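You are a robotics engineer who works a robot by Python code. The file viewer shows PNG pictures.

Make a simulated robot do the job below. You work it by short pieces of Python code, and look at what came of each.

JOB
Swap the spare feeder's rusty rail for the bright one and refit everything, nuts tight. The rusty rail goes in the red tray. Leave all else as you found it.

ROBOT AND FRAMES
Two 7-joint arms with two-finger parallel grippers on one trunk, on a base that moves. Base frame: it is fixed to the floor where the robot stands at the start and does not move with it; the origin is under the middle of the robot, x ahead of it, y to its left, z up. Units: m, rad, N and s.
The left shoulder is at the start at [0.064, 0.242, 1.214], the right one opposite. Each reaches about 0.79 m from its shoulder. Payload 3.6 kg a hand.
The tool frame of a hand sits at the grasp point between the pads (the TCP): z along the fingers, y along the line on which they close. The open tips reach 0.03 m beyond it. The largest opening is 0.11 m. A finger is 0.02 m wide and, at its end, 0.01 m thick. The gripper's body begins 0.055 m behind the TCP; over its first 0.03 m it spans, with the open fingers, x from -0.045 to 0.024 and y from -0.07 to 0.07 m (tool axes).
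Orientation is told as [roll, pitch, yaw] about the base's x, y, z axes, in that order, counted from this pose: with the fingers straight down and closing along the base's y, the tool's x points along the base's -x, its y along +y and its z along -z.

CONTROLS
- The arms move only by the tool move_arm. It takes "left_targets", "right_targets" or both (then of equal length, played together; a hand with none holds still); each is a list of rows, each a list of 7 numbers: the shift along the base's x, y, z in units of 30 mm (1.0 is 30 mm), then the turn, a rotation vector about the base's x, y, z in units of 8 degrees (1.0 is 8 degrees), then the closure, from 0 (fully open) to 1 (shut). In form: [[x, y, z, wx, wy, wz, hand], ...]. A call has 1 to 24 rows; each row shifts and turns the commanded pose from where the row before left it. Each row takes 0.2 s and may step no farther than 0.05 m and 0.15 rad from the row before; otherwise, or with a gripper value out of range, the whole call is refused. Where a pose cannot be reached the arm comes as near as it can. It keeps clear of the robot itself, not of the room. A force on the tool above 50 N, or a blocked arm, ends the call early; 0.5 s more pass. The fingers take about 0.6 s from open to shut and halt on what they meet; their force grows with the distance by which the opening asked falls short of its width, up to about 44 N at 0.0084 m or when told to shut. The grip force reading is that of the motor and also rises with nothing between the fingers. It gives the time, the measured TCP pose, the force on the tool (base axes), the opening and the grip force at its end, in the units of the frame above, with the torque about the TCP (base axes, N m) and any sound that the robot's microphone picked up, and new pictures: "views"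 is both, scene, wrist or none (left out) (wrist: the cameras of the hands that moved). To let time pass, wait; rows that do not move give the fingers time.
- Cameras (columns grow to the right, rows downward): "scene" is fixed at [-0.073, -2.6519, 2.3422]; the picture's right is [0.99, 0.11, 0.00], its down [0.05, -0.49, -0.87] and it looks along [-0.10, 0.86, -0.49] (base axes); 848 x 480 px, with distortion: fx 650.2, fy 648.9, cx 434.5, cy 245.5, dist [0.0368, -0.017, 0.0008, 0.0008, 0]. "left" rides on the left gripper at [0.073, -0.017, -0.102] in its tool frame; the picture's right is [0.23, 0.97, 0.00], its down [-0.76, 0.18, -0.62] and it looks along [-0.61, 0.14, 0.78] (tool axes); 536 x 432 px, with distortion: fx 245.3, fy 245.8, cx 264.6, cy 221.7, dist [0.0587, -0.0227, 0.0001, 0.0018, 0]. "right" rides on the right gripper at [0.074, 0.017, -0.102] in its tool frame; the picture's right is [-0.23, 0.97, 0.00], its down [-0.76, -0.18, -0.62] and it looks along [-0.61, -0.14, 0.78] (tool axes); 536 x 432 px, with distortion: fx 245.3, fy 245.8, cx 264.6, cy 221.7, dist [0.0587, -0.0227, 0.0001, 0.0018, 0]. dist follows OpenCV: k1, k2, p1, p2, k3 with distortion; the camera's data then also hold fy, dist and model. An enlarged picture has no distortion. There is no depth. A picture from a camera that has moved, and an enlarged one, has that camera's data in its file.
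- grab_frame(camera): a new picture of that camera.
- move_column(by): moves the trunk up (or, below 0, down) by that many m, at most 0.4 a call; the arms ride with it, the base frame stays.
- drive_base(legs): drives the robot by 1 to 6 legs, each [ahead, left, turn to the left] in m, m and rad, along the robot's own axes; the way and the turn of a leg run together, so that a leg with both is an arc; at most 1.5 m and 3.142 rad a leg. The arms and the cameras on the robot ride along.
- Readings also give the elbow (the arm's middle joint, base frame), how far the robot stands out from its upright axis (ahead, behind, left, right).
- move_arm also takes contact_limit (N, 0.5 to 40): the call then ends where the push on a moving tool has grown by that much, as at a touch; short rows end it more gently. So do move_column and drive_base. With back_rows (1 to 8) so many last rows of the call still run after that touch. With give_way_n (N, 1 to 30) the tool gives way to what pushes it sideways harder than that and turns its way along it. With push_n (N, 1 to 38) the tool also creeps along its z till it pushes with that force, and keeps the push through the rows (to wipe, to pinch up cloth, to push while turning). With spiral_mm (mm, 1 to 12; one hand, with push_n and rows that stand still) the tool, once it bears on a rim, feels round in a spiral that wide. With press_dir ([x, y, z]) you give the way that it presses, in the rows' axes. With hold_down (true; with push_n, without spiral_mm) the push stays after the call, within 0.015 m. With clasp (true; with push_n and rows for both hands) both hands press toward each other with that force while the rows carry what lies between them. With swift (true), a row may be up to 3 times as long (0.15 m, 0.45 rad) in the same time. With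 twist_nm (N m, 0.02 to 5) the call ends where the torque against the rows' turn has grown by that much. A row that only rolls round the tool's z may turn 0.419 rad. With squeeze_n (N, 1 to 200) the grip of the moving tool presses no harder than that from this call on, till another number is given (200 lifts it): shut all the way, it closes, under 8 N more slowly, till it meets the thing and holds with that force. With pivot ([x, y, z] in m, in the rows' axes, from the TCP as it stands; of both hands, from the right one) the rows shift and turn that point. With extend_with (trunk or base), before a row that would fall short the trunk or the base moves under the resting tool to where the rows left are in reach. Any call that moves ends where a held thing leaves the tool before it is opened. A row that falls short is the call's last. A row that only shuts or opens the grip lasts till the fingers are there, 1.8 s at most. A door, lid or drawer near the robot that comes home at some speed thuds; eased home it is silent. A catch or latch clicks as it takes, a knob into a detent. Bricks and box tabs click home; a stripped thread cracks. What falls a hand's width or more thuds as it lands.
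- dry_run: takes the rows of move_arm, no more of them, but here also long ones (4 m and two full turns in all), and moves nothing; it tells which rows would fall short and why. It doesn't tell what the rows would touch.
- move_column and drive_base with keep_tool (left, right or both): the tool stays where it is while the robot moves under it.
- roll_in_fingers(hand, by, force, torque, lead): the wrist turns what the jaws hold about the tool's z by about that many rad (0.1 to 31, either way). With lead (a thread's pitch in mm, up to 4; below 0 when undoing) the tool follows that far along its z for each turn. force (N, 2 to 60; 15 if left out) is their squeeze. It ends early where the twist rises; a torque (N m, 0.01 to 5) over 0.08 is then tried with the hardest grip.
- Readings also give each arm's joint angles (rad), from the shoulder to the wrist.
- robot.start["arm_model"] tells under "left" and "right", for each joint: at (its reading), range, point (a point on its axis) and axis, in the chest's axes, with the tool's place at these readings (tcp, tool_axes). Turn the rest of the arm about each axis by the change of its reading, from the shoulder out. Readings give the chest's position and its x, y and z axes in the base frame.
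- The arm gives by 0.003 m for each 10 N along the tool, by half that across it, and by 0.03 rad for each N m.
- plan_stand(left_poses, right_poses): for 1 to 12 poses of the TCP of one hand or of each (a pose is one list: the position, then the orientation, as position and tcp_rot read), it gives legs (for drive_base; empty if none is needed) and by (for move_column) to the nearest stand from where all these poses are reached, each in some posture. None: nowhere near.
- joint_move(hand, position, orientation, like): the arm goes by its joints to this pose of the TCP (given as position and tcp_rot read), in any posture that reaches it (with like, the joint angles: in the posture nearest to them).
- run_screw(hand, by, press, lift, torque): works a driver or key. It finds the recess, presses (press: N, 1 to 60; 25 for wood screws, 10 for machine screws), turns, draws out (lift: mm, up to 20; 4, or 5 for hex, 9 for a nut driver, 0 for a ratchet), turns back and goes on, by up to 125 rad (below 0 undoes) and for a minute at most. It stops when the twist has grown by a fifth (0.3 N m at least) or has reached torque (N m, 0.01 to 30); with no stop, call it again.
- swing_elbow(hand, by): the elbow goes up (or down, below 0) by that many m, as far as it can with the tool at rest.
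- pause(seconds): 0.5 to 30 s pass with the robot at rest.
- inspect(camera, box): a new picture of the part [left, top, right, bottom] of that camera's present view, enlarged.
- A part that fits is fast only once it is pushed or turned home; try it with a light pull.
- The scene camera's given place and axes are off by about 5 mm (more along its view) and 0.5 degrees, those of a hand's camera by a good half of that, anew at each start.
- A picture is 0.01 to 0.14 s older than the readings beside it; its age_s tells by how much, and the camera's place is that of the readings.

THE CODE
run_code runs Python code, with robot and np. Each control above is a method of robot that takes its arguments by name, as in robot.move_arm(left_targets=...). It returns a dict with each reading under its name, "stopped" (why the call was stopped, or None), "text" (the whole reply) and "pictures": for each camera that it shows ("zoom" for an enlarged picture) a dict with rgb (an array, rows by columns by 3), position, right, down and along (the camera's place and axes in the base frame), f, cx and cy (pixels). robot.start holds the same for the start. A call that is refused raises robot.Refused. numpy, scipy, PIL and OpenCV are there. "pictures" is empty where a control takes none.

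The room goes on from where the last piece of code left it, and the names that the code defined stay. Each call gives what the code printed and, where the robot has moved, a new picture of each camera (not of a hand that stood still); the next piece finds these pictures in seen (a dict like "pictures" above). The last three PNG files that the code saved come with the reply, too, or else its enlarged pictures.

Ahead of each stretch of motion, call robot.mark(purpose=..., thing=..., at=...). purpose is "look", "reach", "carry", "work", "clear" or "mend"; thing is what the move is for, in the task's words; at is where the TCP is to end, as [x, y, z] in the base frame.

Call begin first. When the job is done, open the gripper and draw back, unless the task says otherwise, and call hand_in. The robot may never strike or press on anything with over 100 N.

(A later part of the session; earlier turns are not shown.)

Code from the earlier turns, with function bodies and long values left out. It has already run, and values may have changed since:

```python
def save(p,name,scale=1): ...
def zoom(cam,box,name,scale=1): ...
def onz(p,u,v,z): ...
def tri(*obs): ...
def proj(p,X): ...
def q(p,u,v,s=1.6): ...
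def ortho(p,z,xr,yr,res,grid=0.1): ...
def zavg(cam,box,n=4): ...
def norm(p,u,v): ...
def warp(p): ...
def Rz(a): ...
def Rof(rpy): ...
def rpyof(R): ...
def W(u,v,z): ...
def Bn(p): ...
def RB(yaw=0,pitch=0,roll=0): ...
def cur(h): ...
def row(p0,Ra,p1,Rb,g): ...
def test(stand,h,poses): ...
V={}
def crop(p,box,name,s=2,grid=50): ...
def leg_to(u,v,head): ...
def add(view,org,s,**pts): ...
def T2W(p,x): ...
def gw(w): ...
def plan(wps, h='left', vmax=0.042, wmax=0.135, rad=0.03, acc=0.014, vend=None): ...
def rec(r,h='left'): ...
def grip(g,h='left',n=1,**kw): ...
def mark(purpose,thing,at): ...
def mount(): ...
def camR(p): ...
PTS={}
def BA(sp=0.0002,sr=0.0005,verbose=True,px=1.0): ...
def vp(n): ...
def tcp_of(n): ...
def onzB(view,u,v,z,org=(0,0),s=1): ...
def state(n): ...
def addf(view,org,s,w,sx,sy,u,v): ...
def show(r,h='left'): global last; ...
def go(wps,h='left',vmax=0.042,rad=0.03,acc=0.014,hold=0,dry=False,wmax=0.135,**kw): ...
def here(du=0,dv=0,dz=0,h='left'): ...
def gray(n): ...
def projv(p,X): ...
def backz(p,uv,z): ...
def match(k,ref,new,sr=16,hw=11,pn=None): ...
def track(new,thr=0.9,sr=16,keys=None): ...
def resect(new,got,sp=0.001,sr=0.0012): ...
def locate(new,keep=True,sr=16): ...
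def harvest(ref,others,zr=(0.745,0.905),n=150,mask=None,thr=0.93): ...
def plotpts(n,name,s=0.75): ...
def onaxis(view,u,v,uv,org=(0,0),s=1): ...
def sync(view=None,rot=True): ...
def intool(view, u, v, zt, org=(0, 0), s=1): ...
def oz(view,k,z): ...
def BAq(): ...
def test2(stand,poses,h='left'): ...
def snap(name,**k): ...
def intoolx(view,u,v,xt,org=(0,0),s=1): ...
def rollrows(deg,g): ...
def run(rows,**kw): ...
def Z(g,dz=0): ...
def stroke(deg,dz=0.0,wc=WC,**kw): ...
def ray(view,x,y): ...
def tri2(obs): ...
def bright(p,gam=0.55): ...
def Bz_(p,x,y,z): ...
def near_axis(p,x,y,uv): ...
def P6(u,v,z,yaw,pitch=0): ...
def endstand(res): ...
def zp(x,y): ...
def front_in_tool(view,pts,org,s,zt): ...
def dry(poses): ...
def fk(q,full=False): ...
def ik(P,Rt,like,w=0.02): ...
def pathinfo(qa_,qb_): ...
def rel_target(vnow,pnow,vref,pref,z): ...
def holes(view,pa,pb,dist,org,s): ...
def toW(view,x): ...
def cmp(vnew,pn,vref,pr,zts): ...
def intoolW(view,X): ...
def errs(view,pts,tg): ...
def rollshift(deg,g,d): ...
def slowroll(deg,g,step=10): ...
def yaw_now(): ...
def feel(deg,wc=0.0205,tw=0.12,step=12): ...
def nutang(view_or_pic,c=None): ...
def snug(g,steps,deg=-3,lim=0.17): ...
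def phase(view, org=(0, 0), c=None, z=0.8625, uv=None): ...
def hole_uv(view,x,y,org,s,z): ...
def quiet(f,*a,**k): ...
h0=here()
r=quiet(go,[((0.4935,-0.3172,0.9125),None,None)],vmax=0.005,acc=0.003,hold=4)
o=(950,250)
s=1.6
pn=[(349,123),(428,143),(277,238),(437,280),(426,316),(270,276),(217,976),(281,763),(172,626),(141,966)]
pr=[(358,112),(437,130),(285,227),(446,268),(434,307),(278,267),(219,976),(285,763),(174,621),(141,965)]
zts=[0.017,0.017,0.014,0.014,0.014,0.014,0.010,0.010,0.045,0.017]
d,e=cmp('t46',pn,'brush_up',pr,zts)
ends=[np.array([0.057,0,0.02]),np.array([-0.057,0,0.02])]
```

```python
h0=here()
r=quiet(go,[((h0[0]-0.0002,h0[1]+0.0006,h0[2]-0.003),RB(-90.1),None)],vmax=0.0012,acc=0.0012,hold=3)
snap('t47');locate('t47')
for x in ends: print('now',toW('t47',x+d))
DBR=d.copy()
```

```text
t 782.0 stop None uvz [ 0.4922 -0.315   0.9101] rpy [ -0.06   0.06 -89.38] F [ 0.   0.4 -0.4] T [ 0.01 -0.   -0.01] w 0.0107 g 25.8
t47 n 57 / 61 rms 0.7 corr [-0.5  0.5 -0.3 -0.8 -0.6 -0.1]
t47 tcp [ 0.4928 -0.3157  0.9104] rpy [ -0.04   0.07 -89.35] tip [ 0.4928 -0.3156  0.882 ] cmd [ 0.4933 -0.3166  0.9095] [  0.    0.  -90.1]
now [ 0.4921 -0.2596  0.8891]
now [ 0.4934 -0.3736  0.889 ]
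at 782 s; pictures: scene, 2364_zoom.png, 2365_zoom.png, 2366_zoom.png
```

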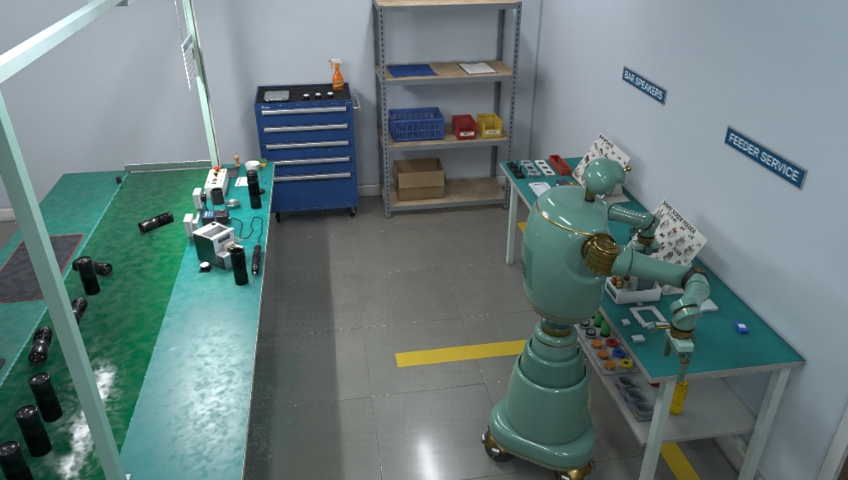

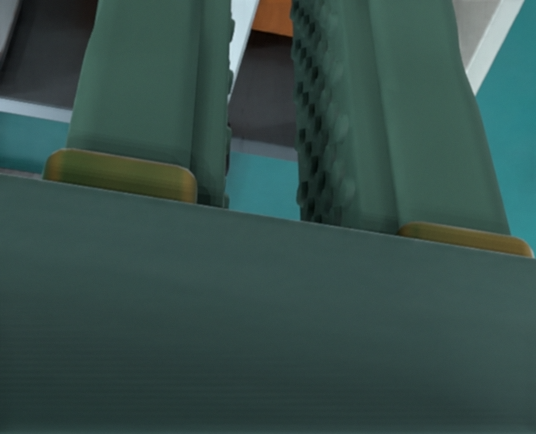

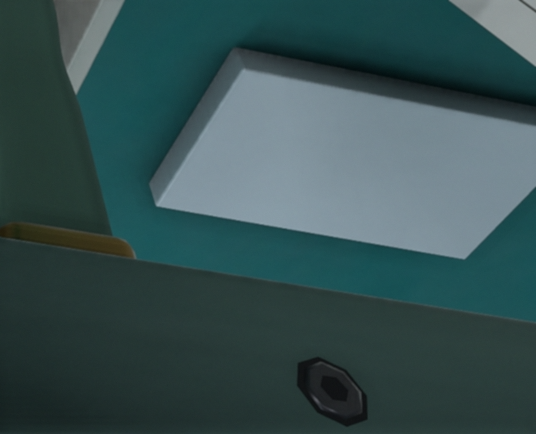

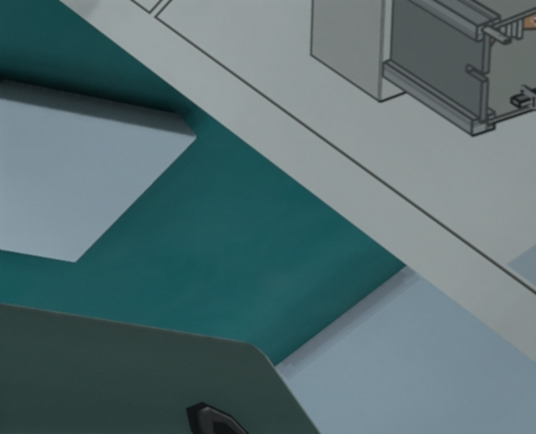

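```python
h0=here()
r=quiet(go,[((h0[0]+0.0007,h0[1]-0.0004,h0[2]-0.001),None,None),((h0[0]+0.0007,h0[1]-0.0004,0.8935),None,None)],vmax=0.002,acc=0.0008,rad=0.0004,contact_limit=5,hold=2)
snap('t48');locate('t48')
for x in ends: print('now',toW('t48',x+DBR))
crop(V['t48'],(950,250,1350,950),'a.png',1.6,50)
```

```text
t 784.8 stop None uvz [ 0.4927 -0.3162  0.8949] rpy [ -0.06   0.06 -89.38] F [-1.  -0.1  3. ] T [ 0.04 -0.    0.02] w 0.0107 g 25.8
t48 n 54 / 62 rms 0.8 corr [-1.1 -0.3  0.2 -1.3  0.4 -1.8]
t48 tcp [ 0.4933 -0.3161  0.8955] rpy [ -0.02   0.07 -89.34] tip [ 0.4933 -0.3161  0.8671] cmd [ 0.494  -0.317   0.8935] [  0.    0.  -90.1]
now [ 0.4926 -0.2601  0.8742]
now [ 0.4939 -0.3741  0.8741]
at 785 s; pictures: scene, left, a.png
```

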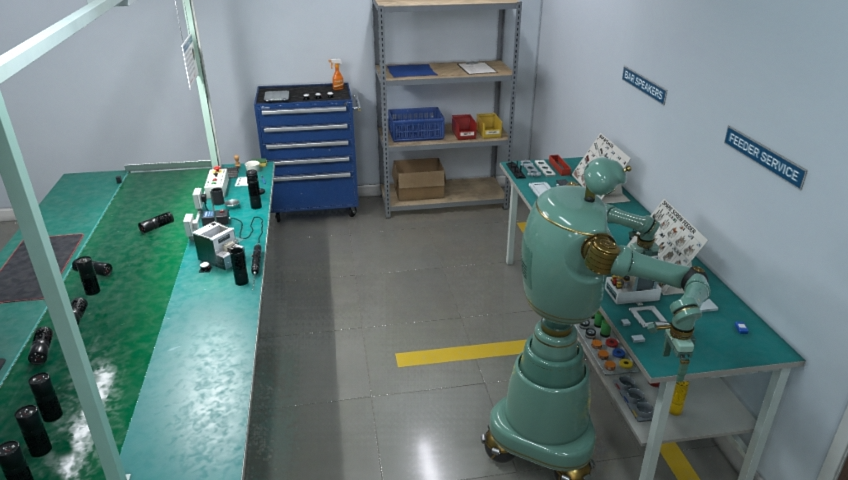

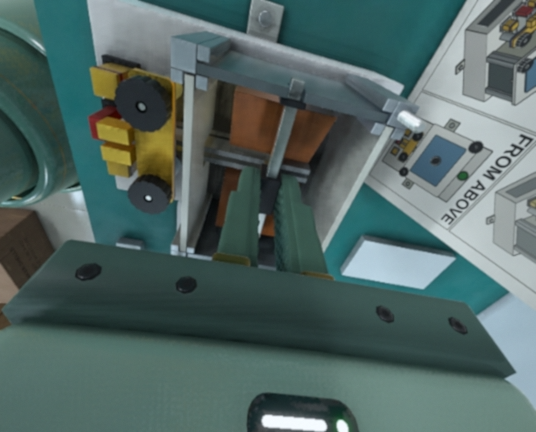

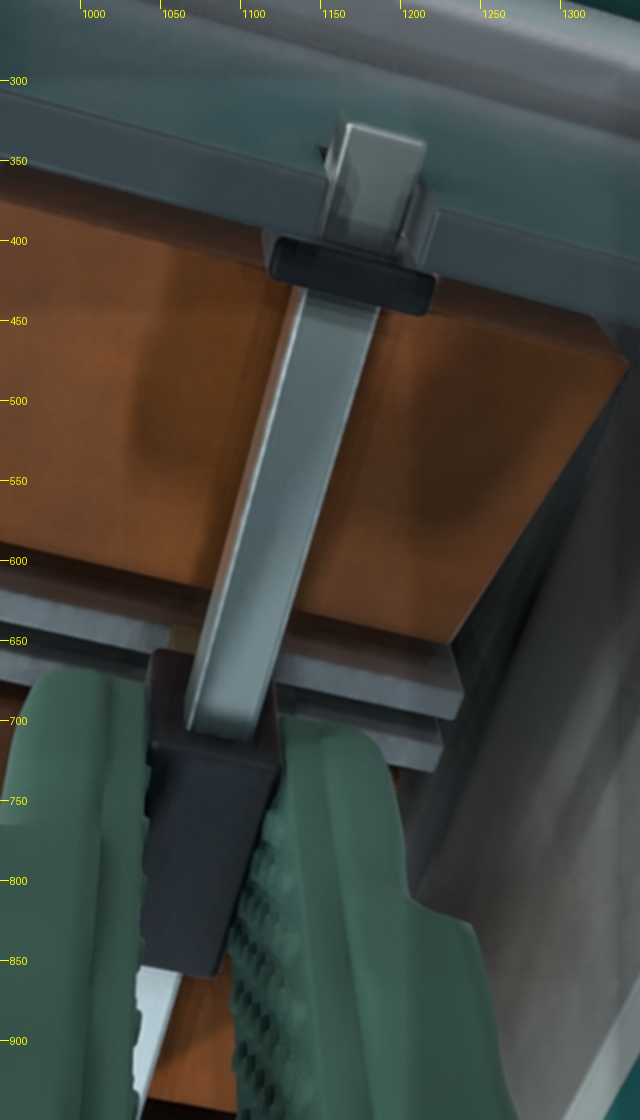

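```python
mark('clear','brush',(0.4935,-0.317,0.94))
quiet(grip,gw(0.026),n=2)
mark('reach','top frame',(0.4695,-0.5446,0.7813))
h0=here()
r=quiet(go,[((h0[0],h0[1],0.94),None,None),((0.48,-0.45,0.945),RB(-40),gw(0.03)),((0.4695,-0.5446,0.89),RB(0.3),gw(0.034)),((0.4695,-0.5446,0.83),None,None)],vmax=0.038,rad=0.025,wmax=0.145)
r=quiet(go,[((0.4695,-0.5446,0.803),None,None)],vmax=0.008,acc=0.004,hold=2)
snap('t49');locate('t49');crop(V['t49'],(800,200,2000,1100),'a.png',1,100);print(V['frame_down']['rgb'].shape,V['frame_up']['rgb'].shape,V['frame_grip']['rgb'].shape);crop(V['frame_down'],(800,200,2000,1100),'b.png',1,100);crop(V['frame_up'],(800,200,2000,1100),'c.png',1,100)
for n in ('frame_down','frame_grip','frame_up'): state(n)
```

```text
t 785.6 stop None uvz [ 0.4915 -0.3158  0.8948] rpy [  0.     0.11 -89.78] F [ 0.6 -0.6 -0.6] T [ 0.04  0.01 -0.03] w 0.0258 g 0.1
t 789.1 stop None uvz [ 0.4688 -0.5446  0.8275] rpy [ 0.17 -0.06  1.14] F [ 0.3 -0.1  0.2] T [-0.   -0.01  0.02] w 0.0342 g 0.0
t 790.6 stop None uvz [ 0.4669 -0.5438  0.8026] rpy [ 0.06 -0.23  0.97] F [ 0.2  0.  -0.3] T [-0.   -0.01 -0.01] w 0.0342 g 0.1
t49 n 7 / 7 rms 0.83 corr [ 1.3 -0.   0.3  0.8 -0.1 -2.9]
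t49 tcp [ 0.4686 -0.5447  0.803 ] rpy [-0.01 -0.07  0.88] tip [ 0.4686 -0.5447  0.7746] cmd [ 0.4695 -0.5446  0.803 ] [0.  0.  0.3]
(1296, 2144, 3) (1296, 2144, 3) (1296, 2144, 3)
frame_down tcp [ 0.4698 -0.5454  0.7804] rpy [-0.13  0.    0.53] tip [ 0.4698 -0.5455  0.752 ] cmd [ 0.4695 -0.5446  0.803 ] [0.  0.  0.3]
frame_grip tcp [ 0.4937 -0.3731  0.9109] rpy [-0.17 -0.22  0.43] tip [ 0.4938 -0.3732  0.8825] cmd [ 0.4695 -0.5446  0.803 ] [0.  0.  0.3]
frame_up tcp [ 0.4921 -0.3725  0.9322] rpy [-0.24 -0.13  0.45] tip [ 0.4922 -0.3727  0.9038] cmd [ 0.4695 -0.5446  0.803 ] [0.  0.  0.3]
at 791 s; pictures: scene, left, a.png, b.png, c.png
```

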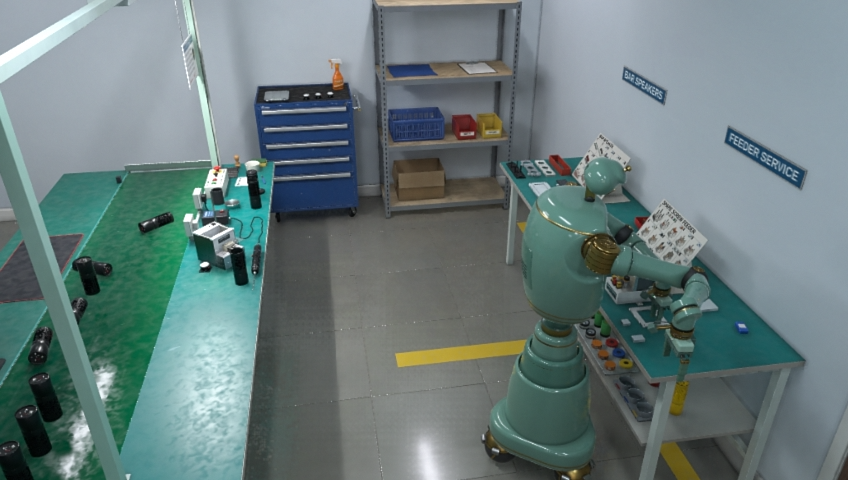

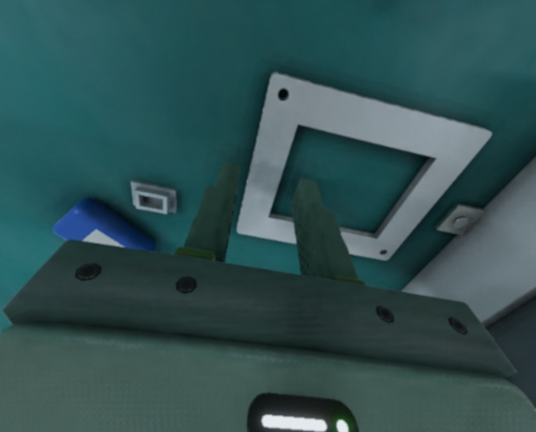

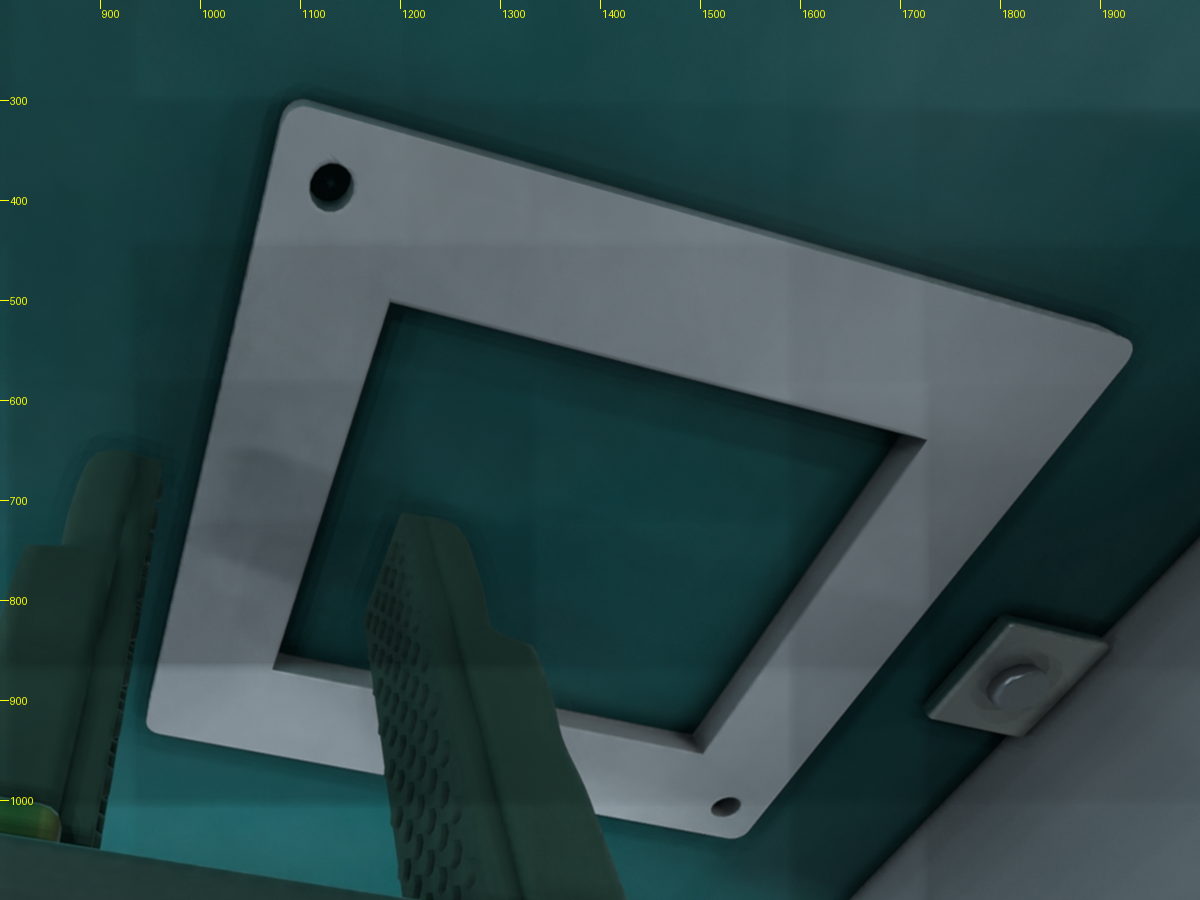

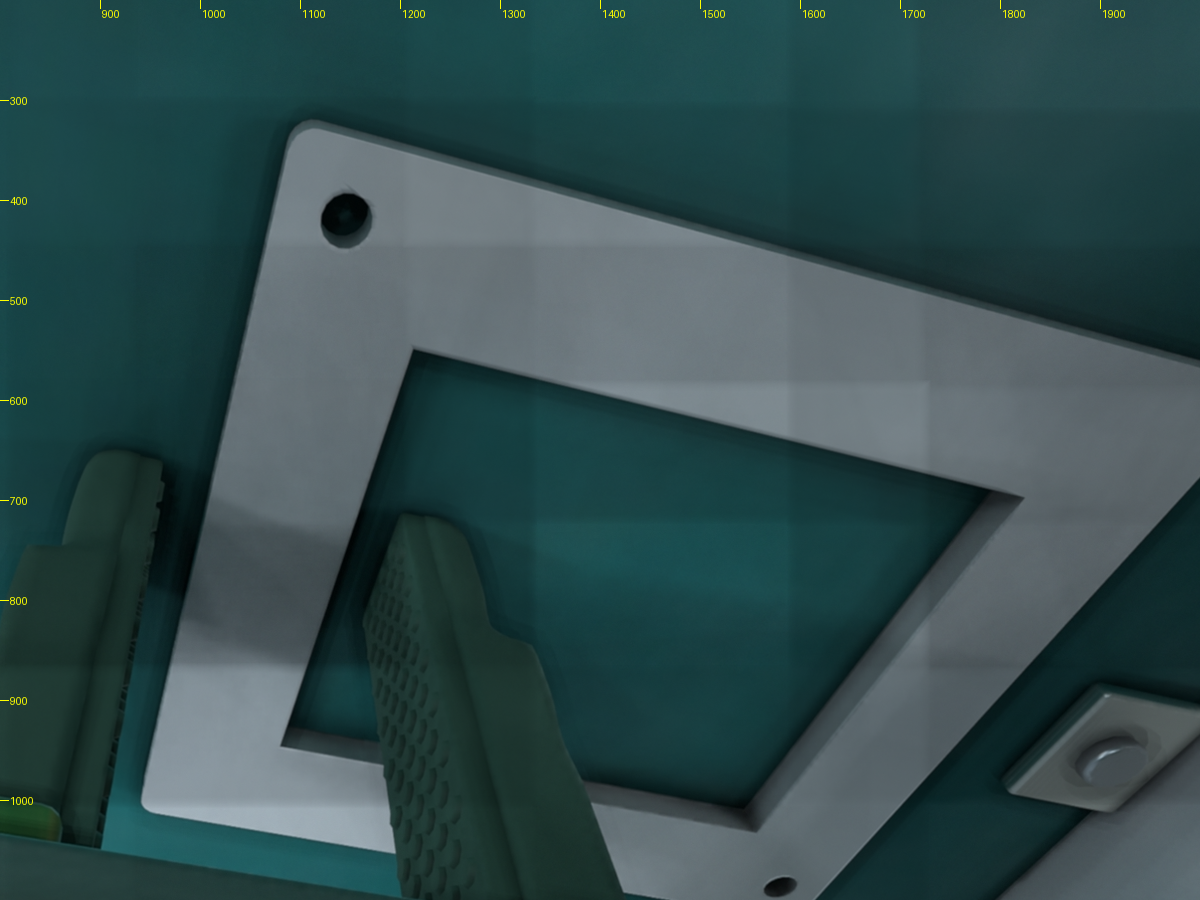

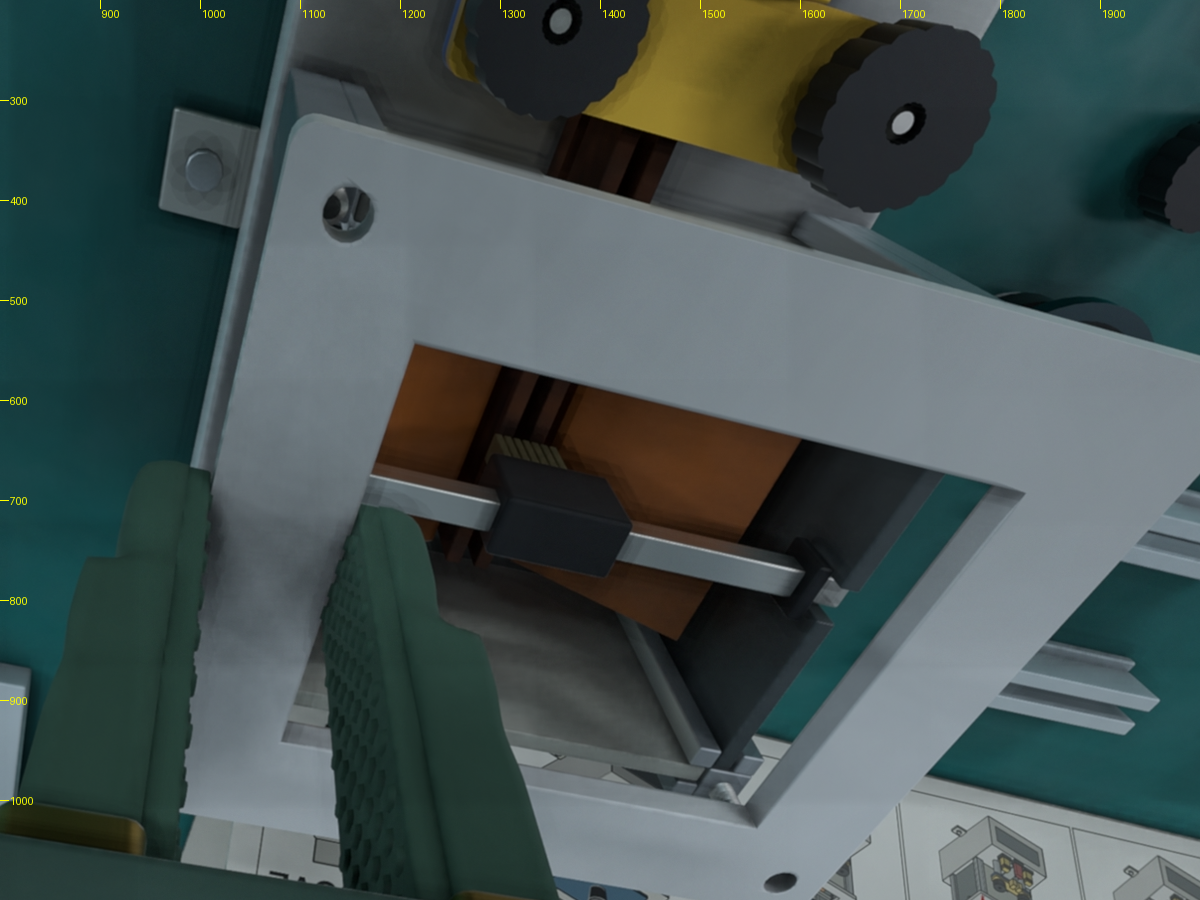

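```python
r=quiet(go,[((0.4702,-0.545,0.795),RB(-0.15),None),((0.4702,-0.545,0.7811),None,None)],vmax=0.004,acc=0.002,rad=0.003,hold=3,contact_limit=4)
snap('t50');locate('t50');crop(V['t50'],(800,200,2000,1100),'a.png',1,100)
```

```text
t 792.8 stop None uvz [ 0.4693 -0.5438  0.7807] rpy [ 0.11 -0.17  0.46] F [0.4 0.5 0.7] T [0.02 0.   0.02] w 0.0342 g 0.1
t50 n 6 / 6 rms 0.51 corr [ 0.2  0.4 -0.4  0.2 -0.1 -0.3]
t50 tcp [ 0.4702 -0.5458  0.7815] rpy [ 0.07 -0.1   0.44] tip [ 0.4702 -0.5457  0.7531] cmd [ 0.4702 -0.545   0.7811] [ 0.    0.   -0.15]
at 793 s; pictures: scene, left, a.png
```

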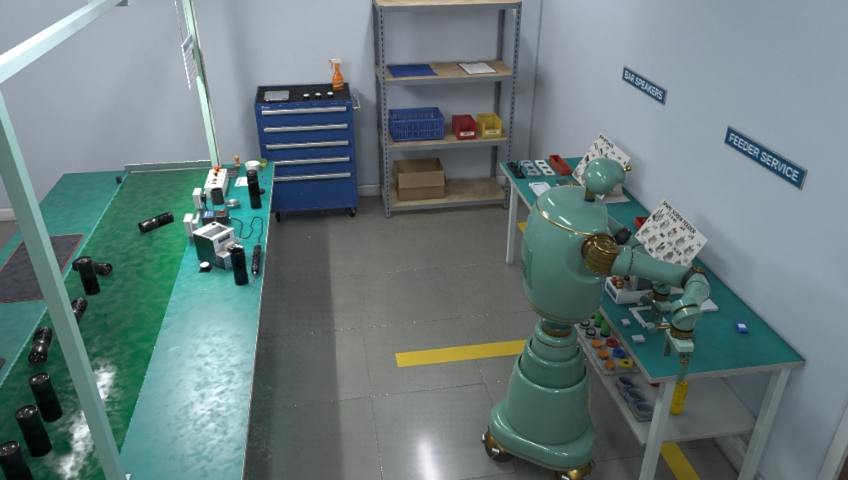

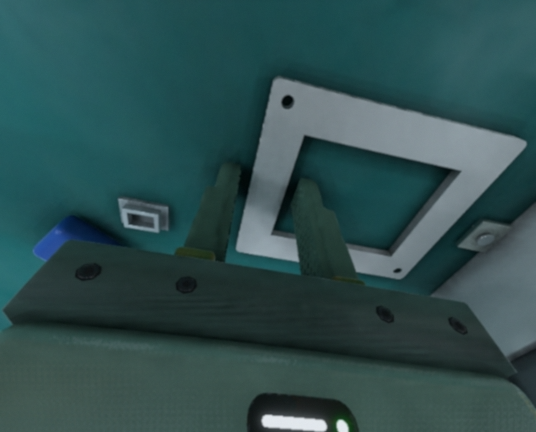

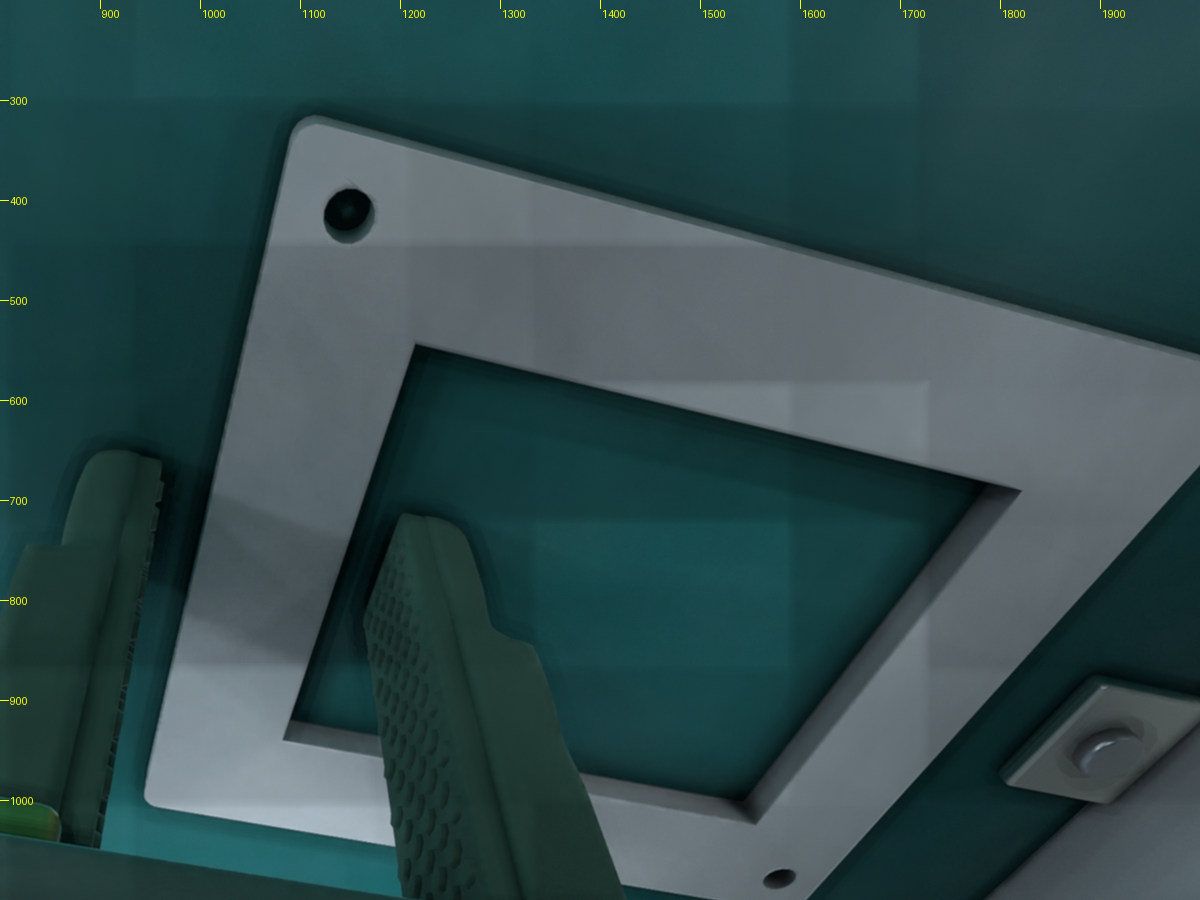

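```python
r=quiet(run,Z(gw(0.03),-0.0007)+Z(1.0)*2,squeeze_n=200)
mark('carry','top frame',(0.4937,-0.3731,0.911))
h0=here()
r=quiet(go,[((h0[0],h0[1],0.82),None,None)],vmax=0.008,acc=0.003)
snap('t51');state('t51');crop(V['t51'],(800,200,2000,1100),'a.png',1,100)
```

```text
t 794.0 stop None uvz [ 0.469  -0.5451  0.7811] rpy [ 0.11 -0.11  0.46] F [-0.8  0.  -0.1] T [-0.13 -0.1  -0.04] w 0.0201 g 44.0
t 796.1 stop None uvz [ 0.4681 -0.5436  0.8204] rpy [-0.   -0.11  0.46] F [-0.1 -0.3 -1.2] T [-0.09 -0.    0.04] w 0.0201 g 44.0
t51 tcp [ 0.4692 -0.544   0.8201] rpy [-0.02 -0.19  0.55] tip [ 0.4693 -0.544   0.7917] cmd [ 0.4702 -0.545   0.82  ] [ 0.    0.   -0.15]
at 796 s; pictures: scene, left, a.png
```

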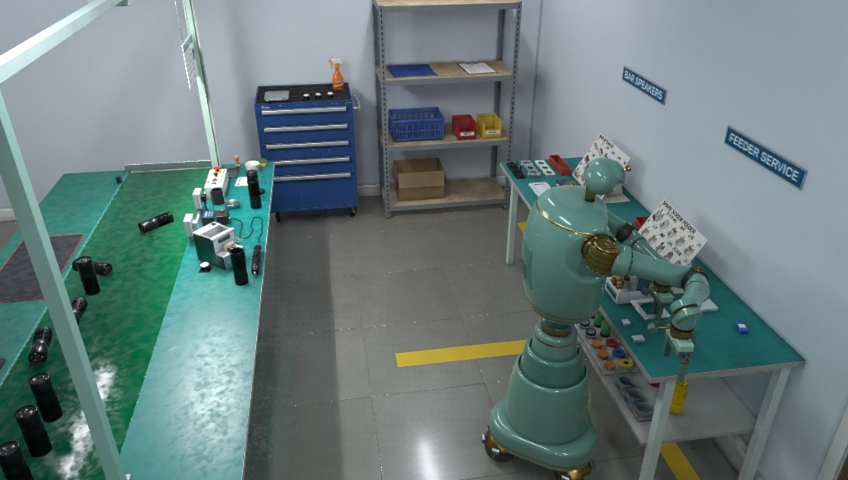

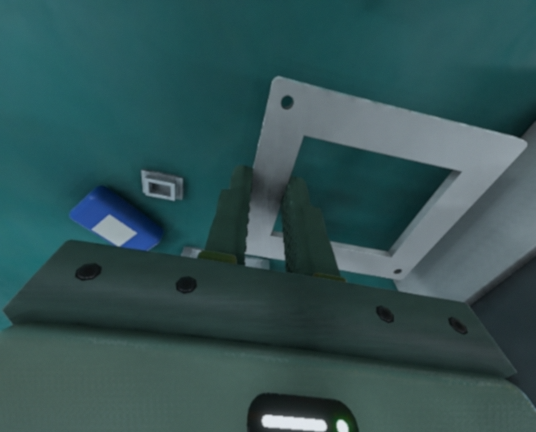

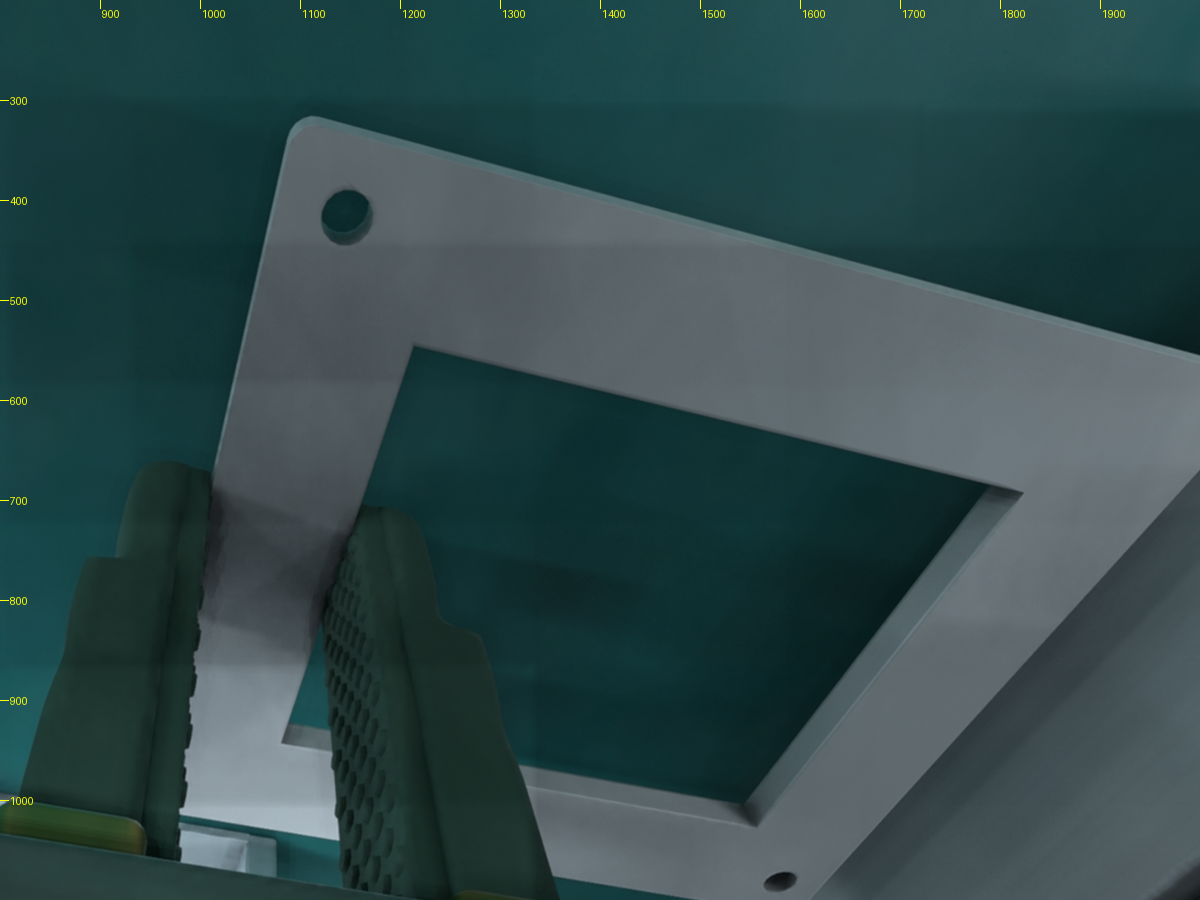

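```python
r=quiet(go,[((h0[0]+0.002,h0[1]+0.003,0.955),None,None),((0.4942,-0.3731,0.957),None,None),((0.4942,-0.3731,0.945),None,None)],vmax=0.028,rad=0.03,acc=0.008)
r=quiet(go,[((0.4942,-0.3731,0.9315),None,None)],vmax=0.004,acc=0.003,hold=4)
snap('t52');locate('t52');crop(V['t52'],(800,200,2000,1130),'a.png',1,100)
crop(V['t52'],(1090,350,1210,470),'b.png',5,20);crop(V['t52'],(1500,970,1640,1110),'c.png',5,20)
```

```text
t 799.2 stop None uvz [ 0.4939 -0.3736  0.9455] rpy [-0.   -0.11  0.46] F [ 0.5  0.5 -0.4] T [-0.08  0.    0.  ] w 0.0201 g 44.0
t 801.1 stop None uvz [ 0.4924 -0.3713  0.9336] rpy [-0.   -0.11  0.46] F [-0.1 -0.3 -1.5] T [-0.06 -0.   -0.04] w 0.0201 g 44.1
t52 n 34 / 34 rms 0.34 corr [-1.1  0.5  0.2  0.1 -0.4 -0.4]
t52 tcp [ 0.4933 -0.373   0.9324] rpy [-0.04 -0.14  0.48] tip [ 0.4933 -0.373   0.904 ] cmd [ 0.4942 -0.3731  0.9315] [ 0.    0.   -0.15]
at 801 s; pictures: scene, left, a.png, b.png, c.png
```

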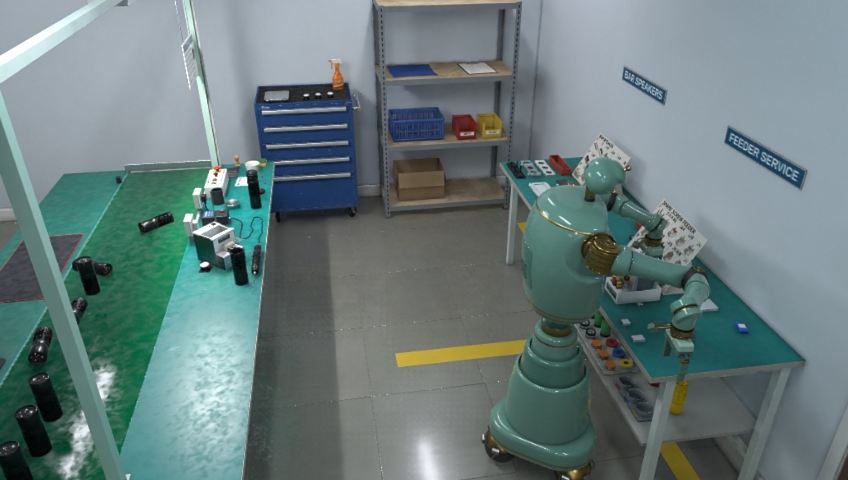

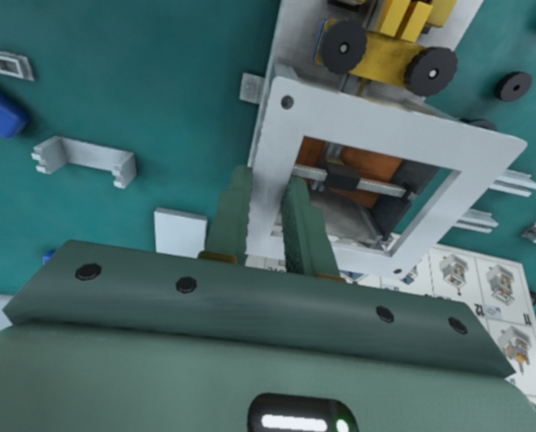

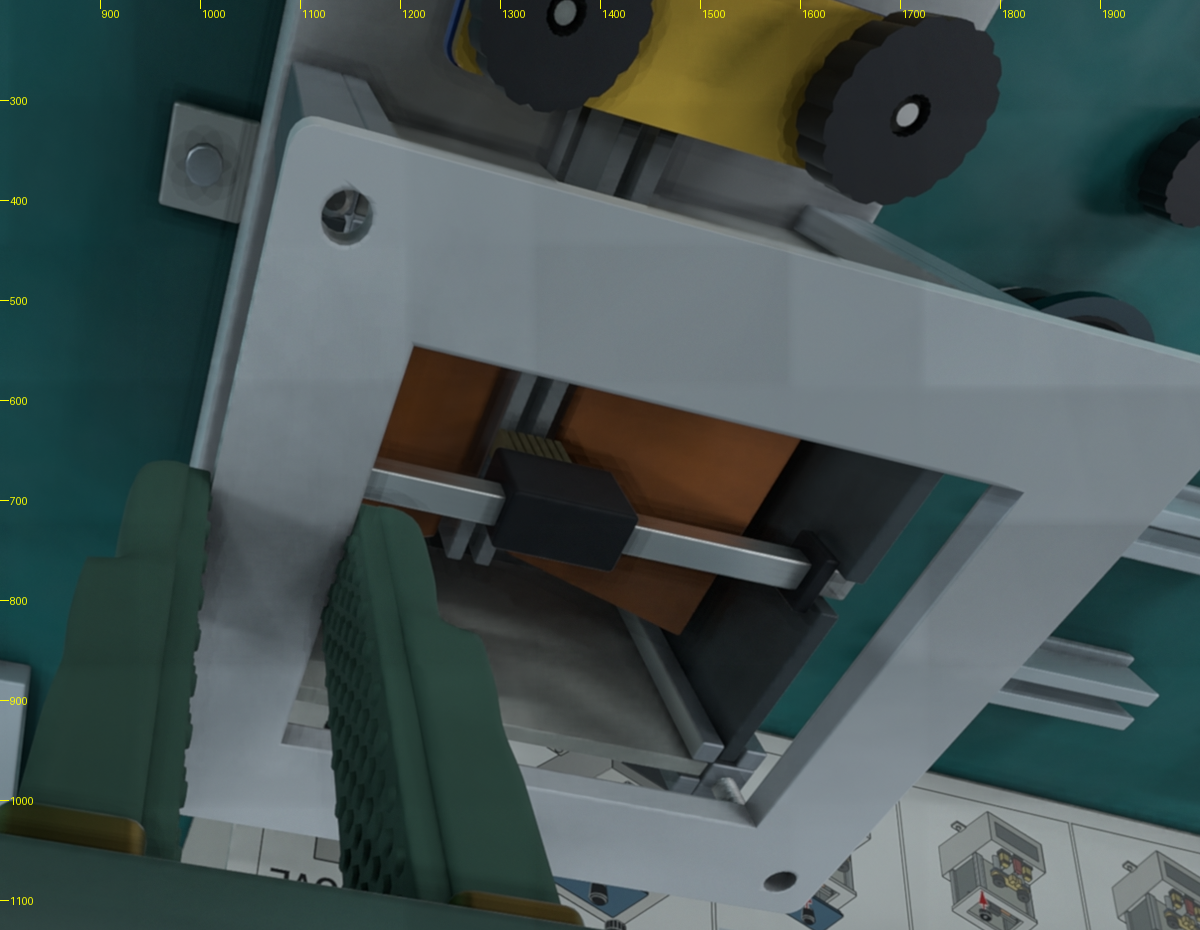

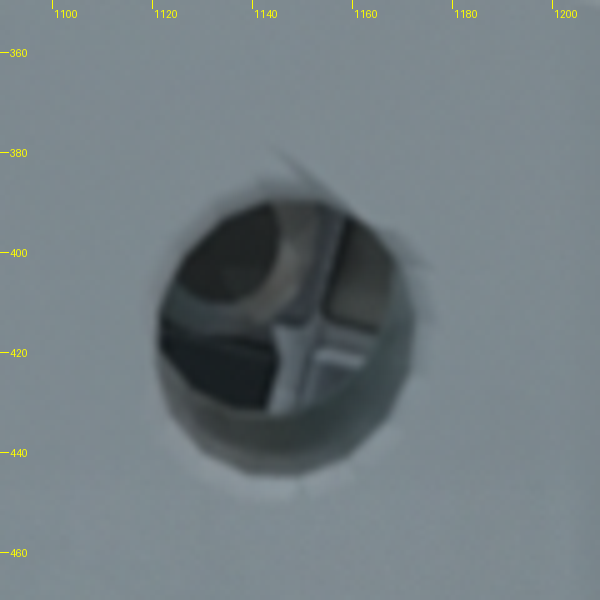

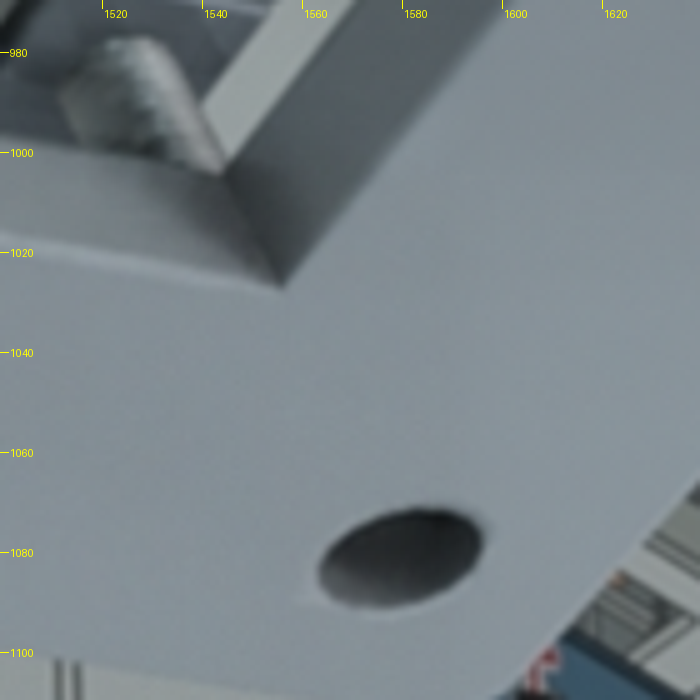

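```python
SA=PTS['studA'][:2];SB=PTS['studB'][:2];print(SA,SB,np.linalg.norm(SA-SB))
FH=holes('t52',(1146.7,417),(1579.6,1081),np.linalg.norm(SA-SB),(0,0),1);print(FH)
FHb=[x+[0,0,0.006] for x in FH];print(errs('t52',FHb,(SA,SB)))
FG=holes('frame_up',(1148,414),(1580,1082),np.linalg.norm(SA-SB),(0,0),1);print(FG,errs('frame_grip',[x+[0,0,0.006] for x in FG],(SA,SB)),errs('frame_up',[x+[0,0,0.006] for x in FG],(SA,SB)))
```

```text
[ 0.4465 -0.3759] [ 0.5414 -0.2604] 0.14953430716451024
(array([ 0.0472, -0.0017,  0.025 ]), array([-0.048 ,  0.1136,  0.025 ]))
[array([-0.0004,  0.0009,  0.9013]), array([-0.001 ,  0.0013,  0.9014])]
(array([ 0.0477, -0.0017,  0.0246]), array([-0.0479,  0.1134,  0.0246])) [array([-0.0004,  0.0007,  0.8801]), array([-0.0006,  0.0009,  0.8802])] [array([-0.002 ,  0.0012,  0.9015]), array([-0.0022,  0.0015,  0.9012])]
at 801 s; pictures: none, as the robot has not moved
```

```python
h0=here()
r=quiet(go,[((h0[0]+0.0003,h0[1]-0.0006,h0[2]-0.002),None,None),((h0[0]+0.0003,h0[1]-0.0006,0.9085),None,None)],vmax=0.002,acc=0.0008,rad=0.0005,contact_limit=3.5,hold=2)
snap('t53');locate('t53');print(errs('t53',FHb,(SA,SB)));crop(V['t53'],(800,200,2000,1130),'a.png',1,100);crop(V['frame_grip'],(800,200,2000,1130),'b.png',1,100)
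```

```text
t 804.5 stop None uvz [ 0.4928 -0.3741  0.9104] rpy [ 0.11 -0.17  0.34] F [ 0.5 -0.7 -0.7] T [-0.15 -0.09  0.01] w 0.0201 g 43.9
t53 n 25 / 26 rms 0.3 corr [ 0.2 -0.3  0.3 -0.5 -0.8  0.7]
t53 tcp [ 0.494  -0.3745  0.9108] rpy [ 0.06 -0.18  0.45] tip [ 0.4941 -0.3745  0.8824] cmd [ 0.4945 -0.3737  0.9085] [ 0.    0.   -0.15]
[array([ 0.0003, -0.0006,  0.8797]), array([-0.0002, -0.0001,  0.8801])]
at 805 s; pictures: scene, left, a.png, b.png
```

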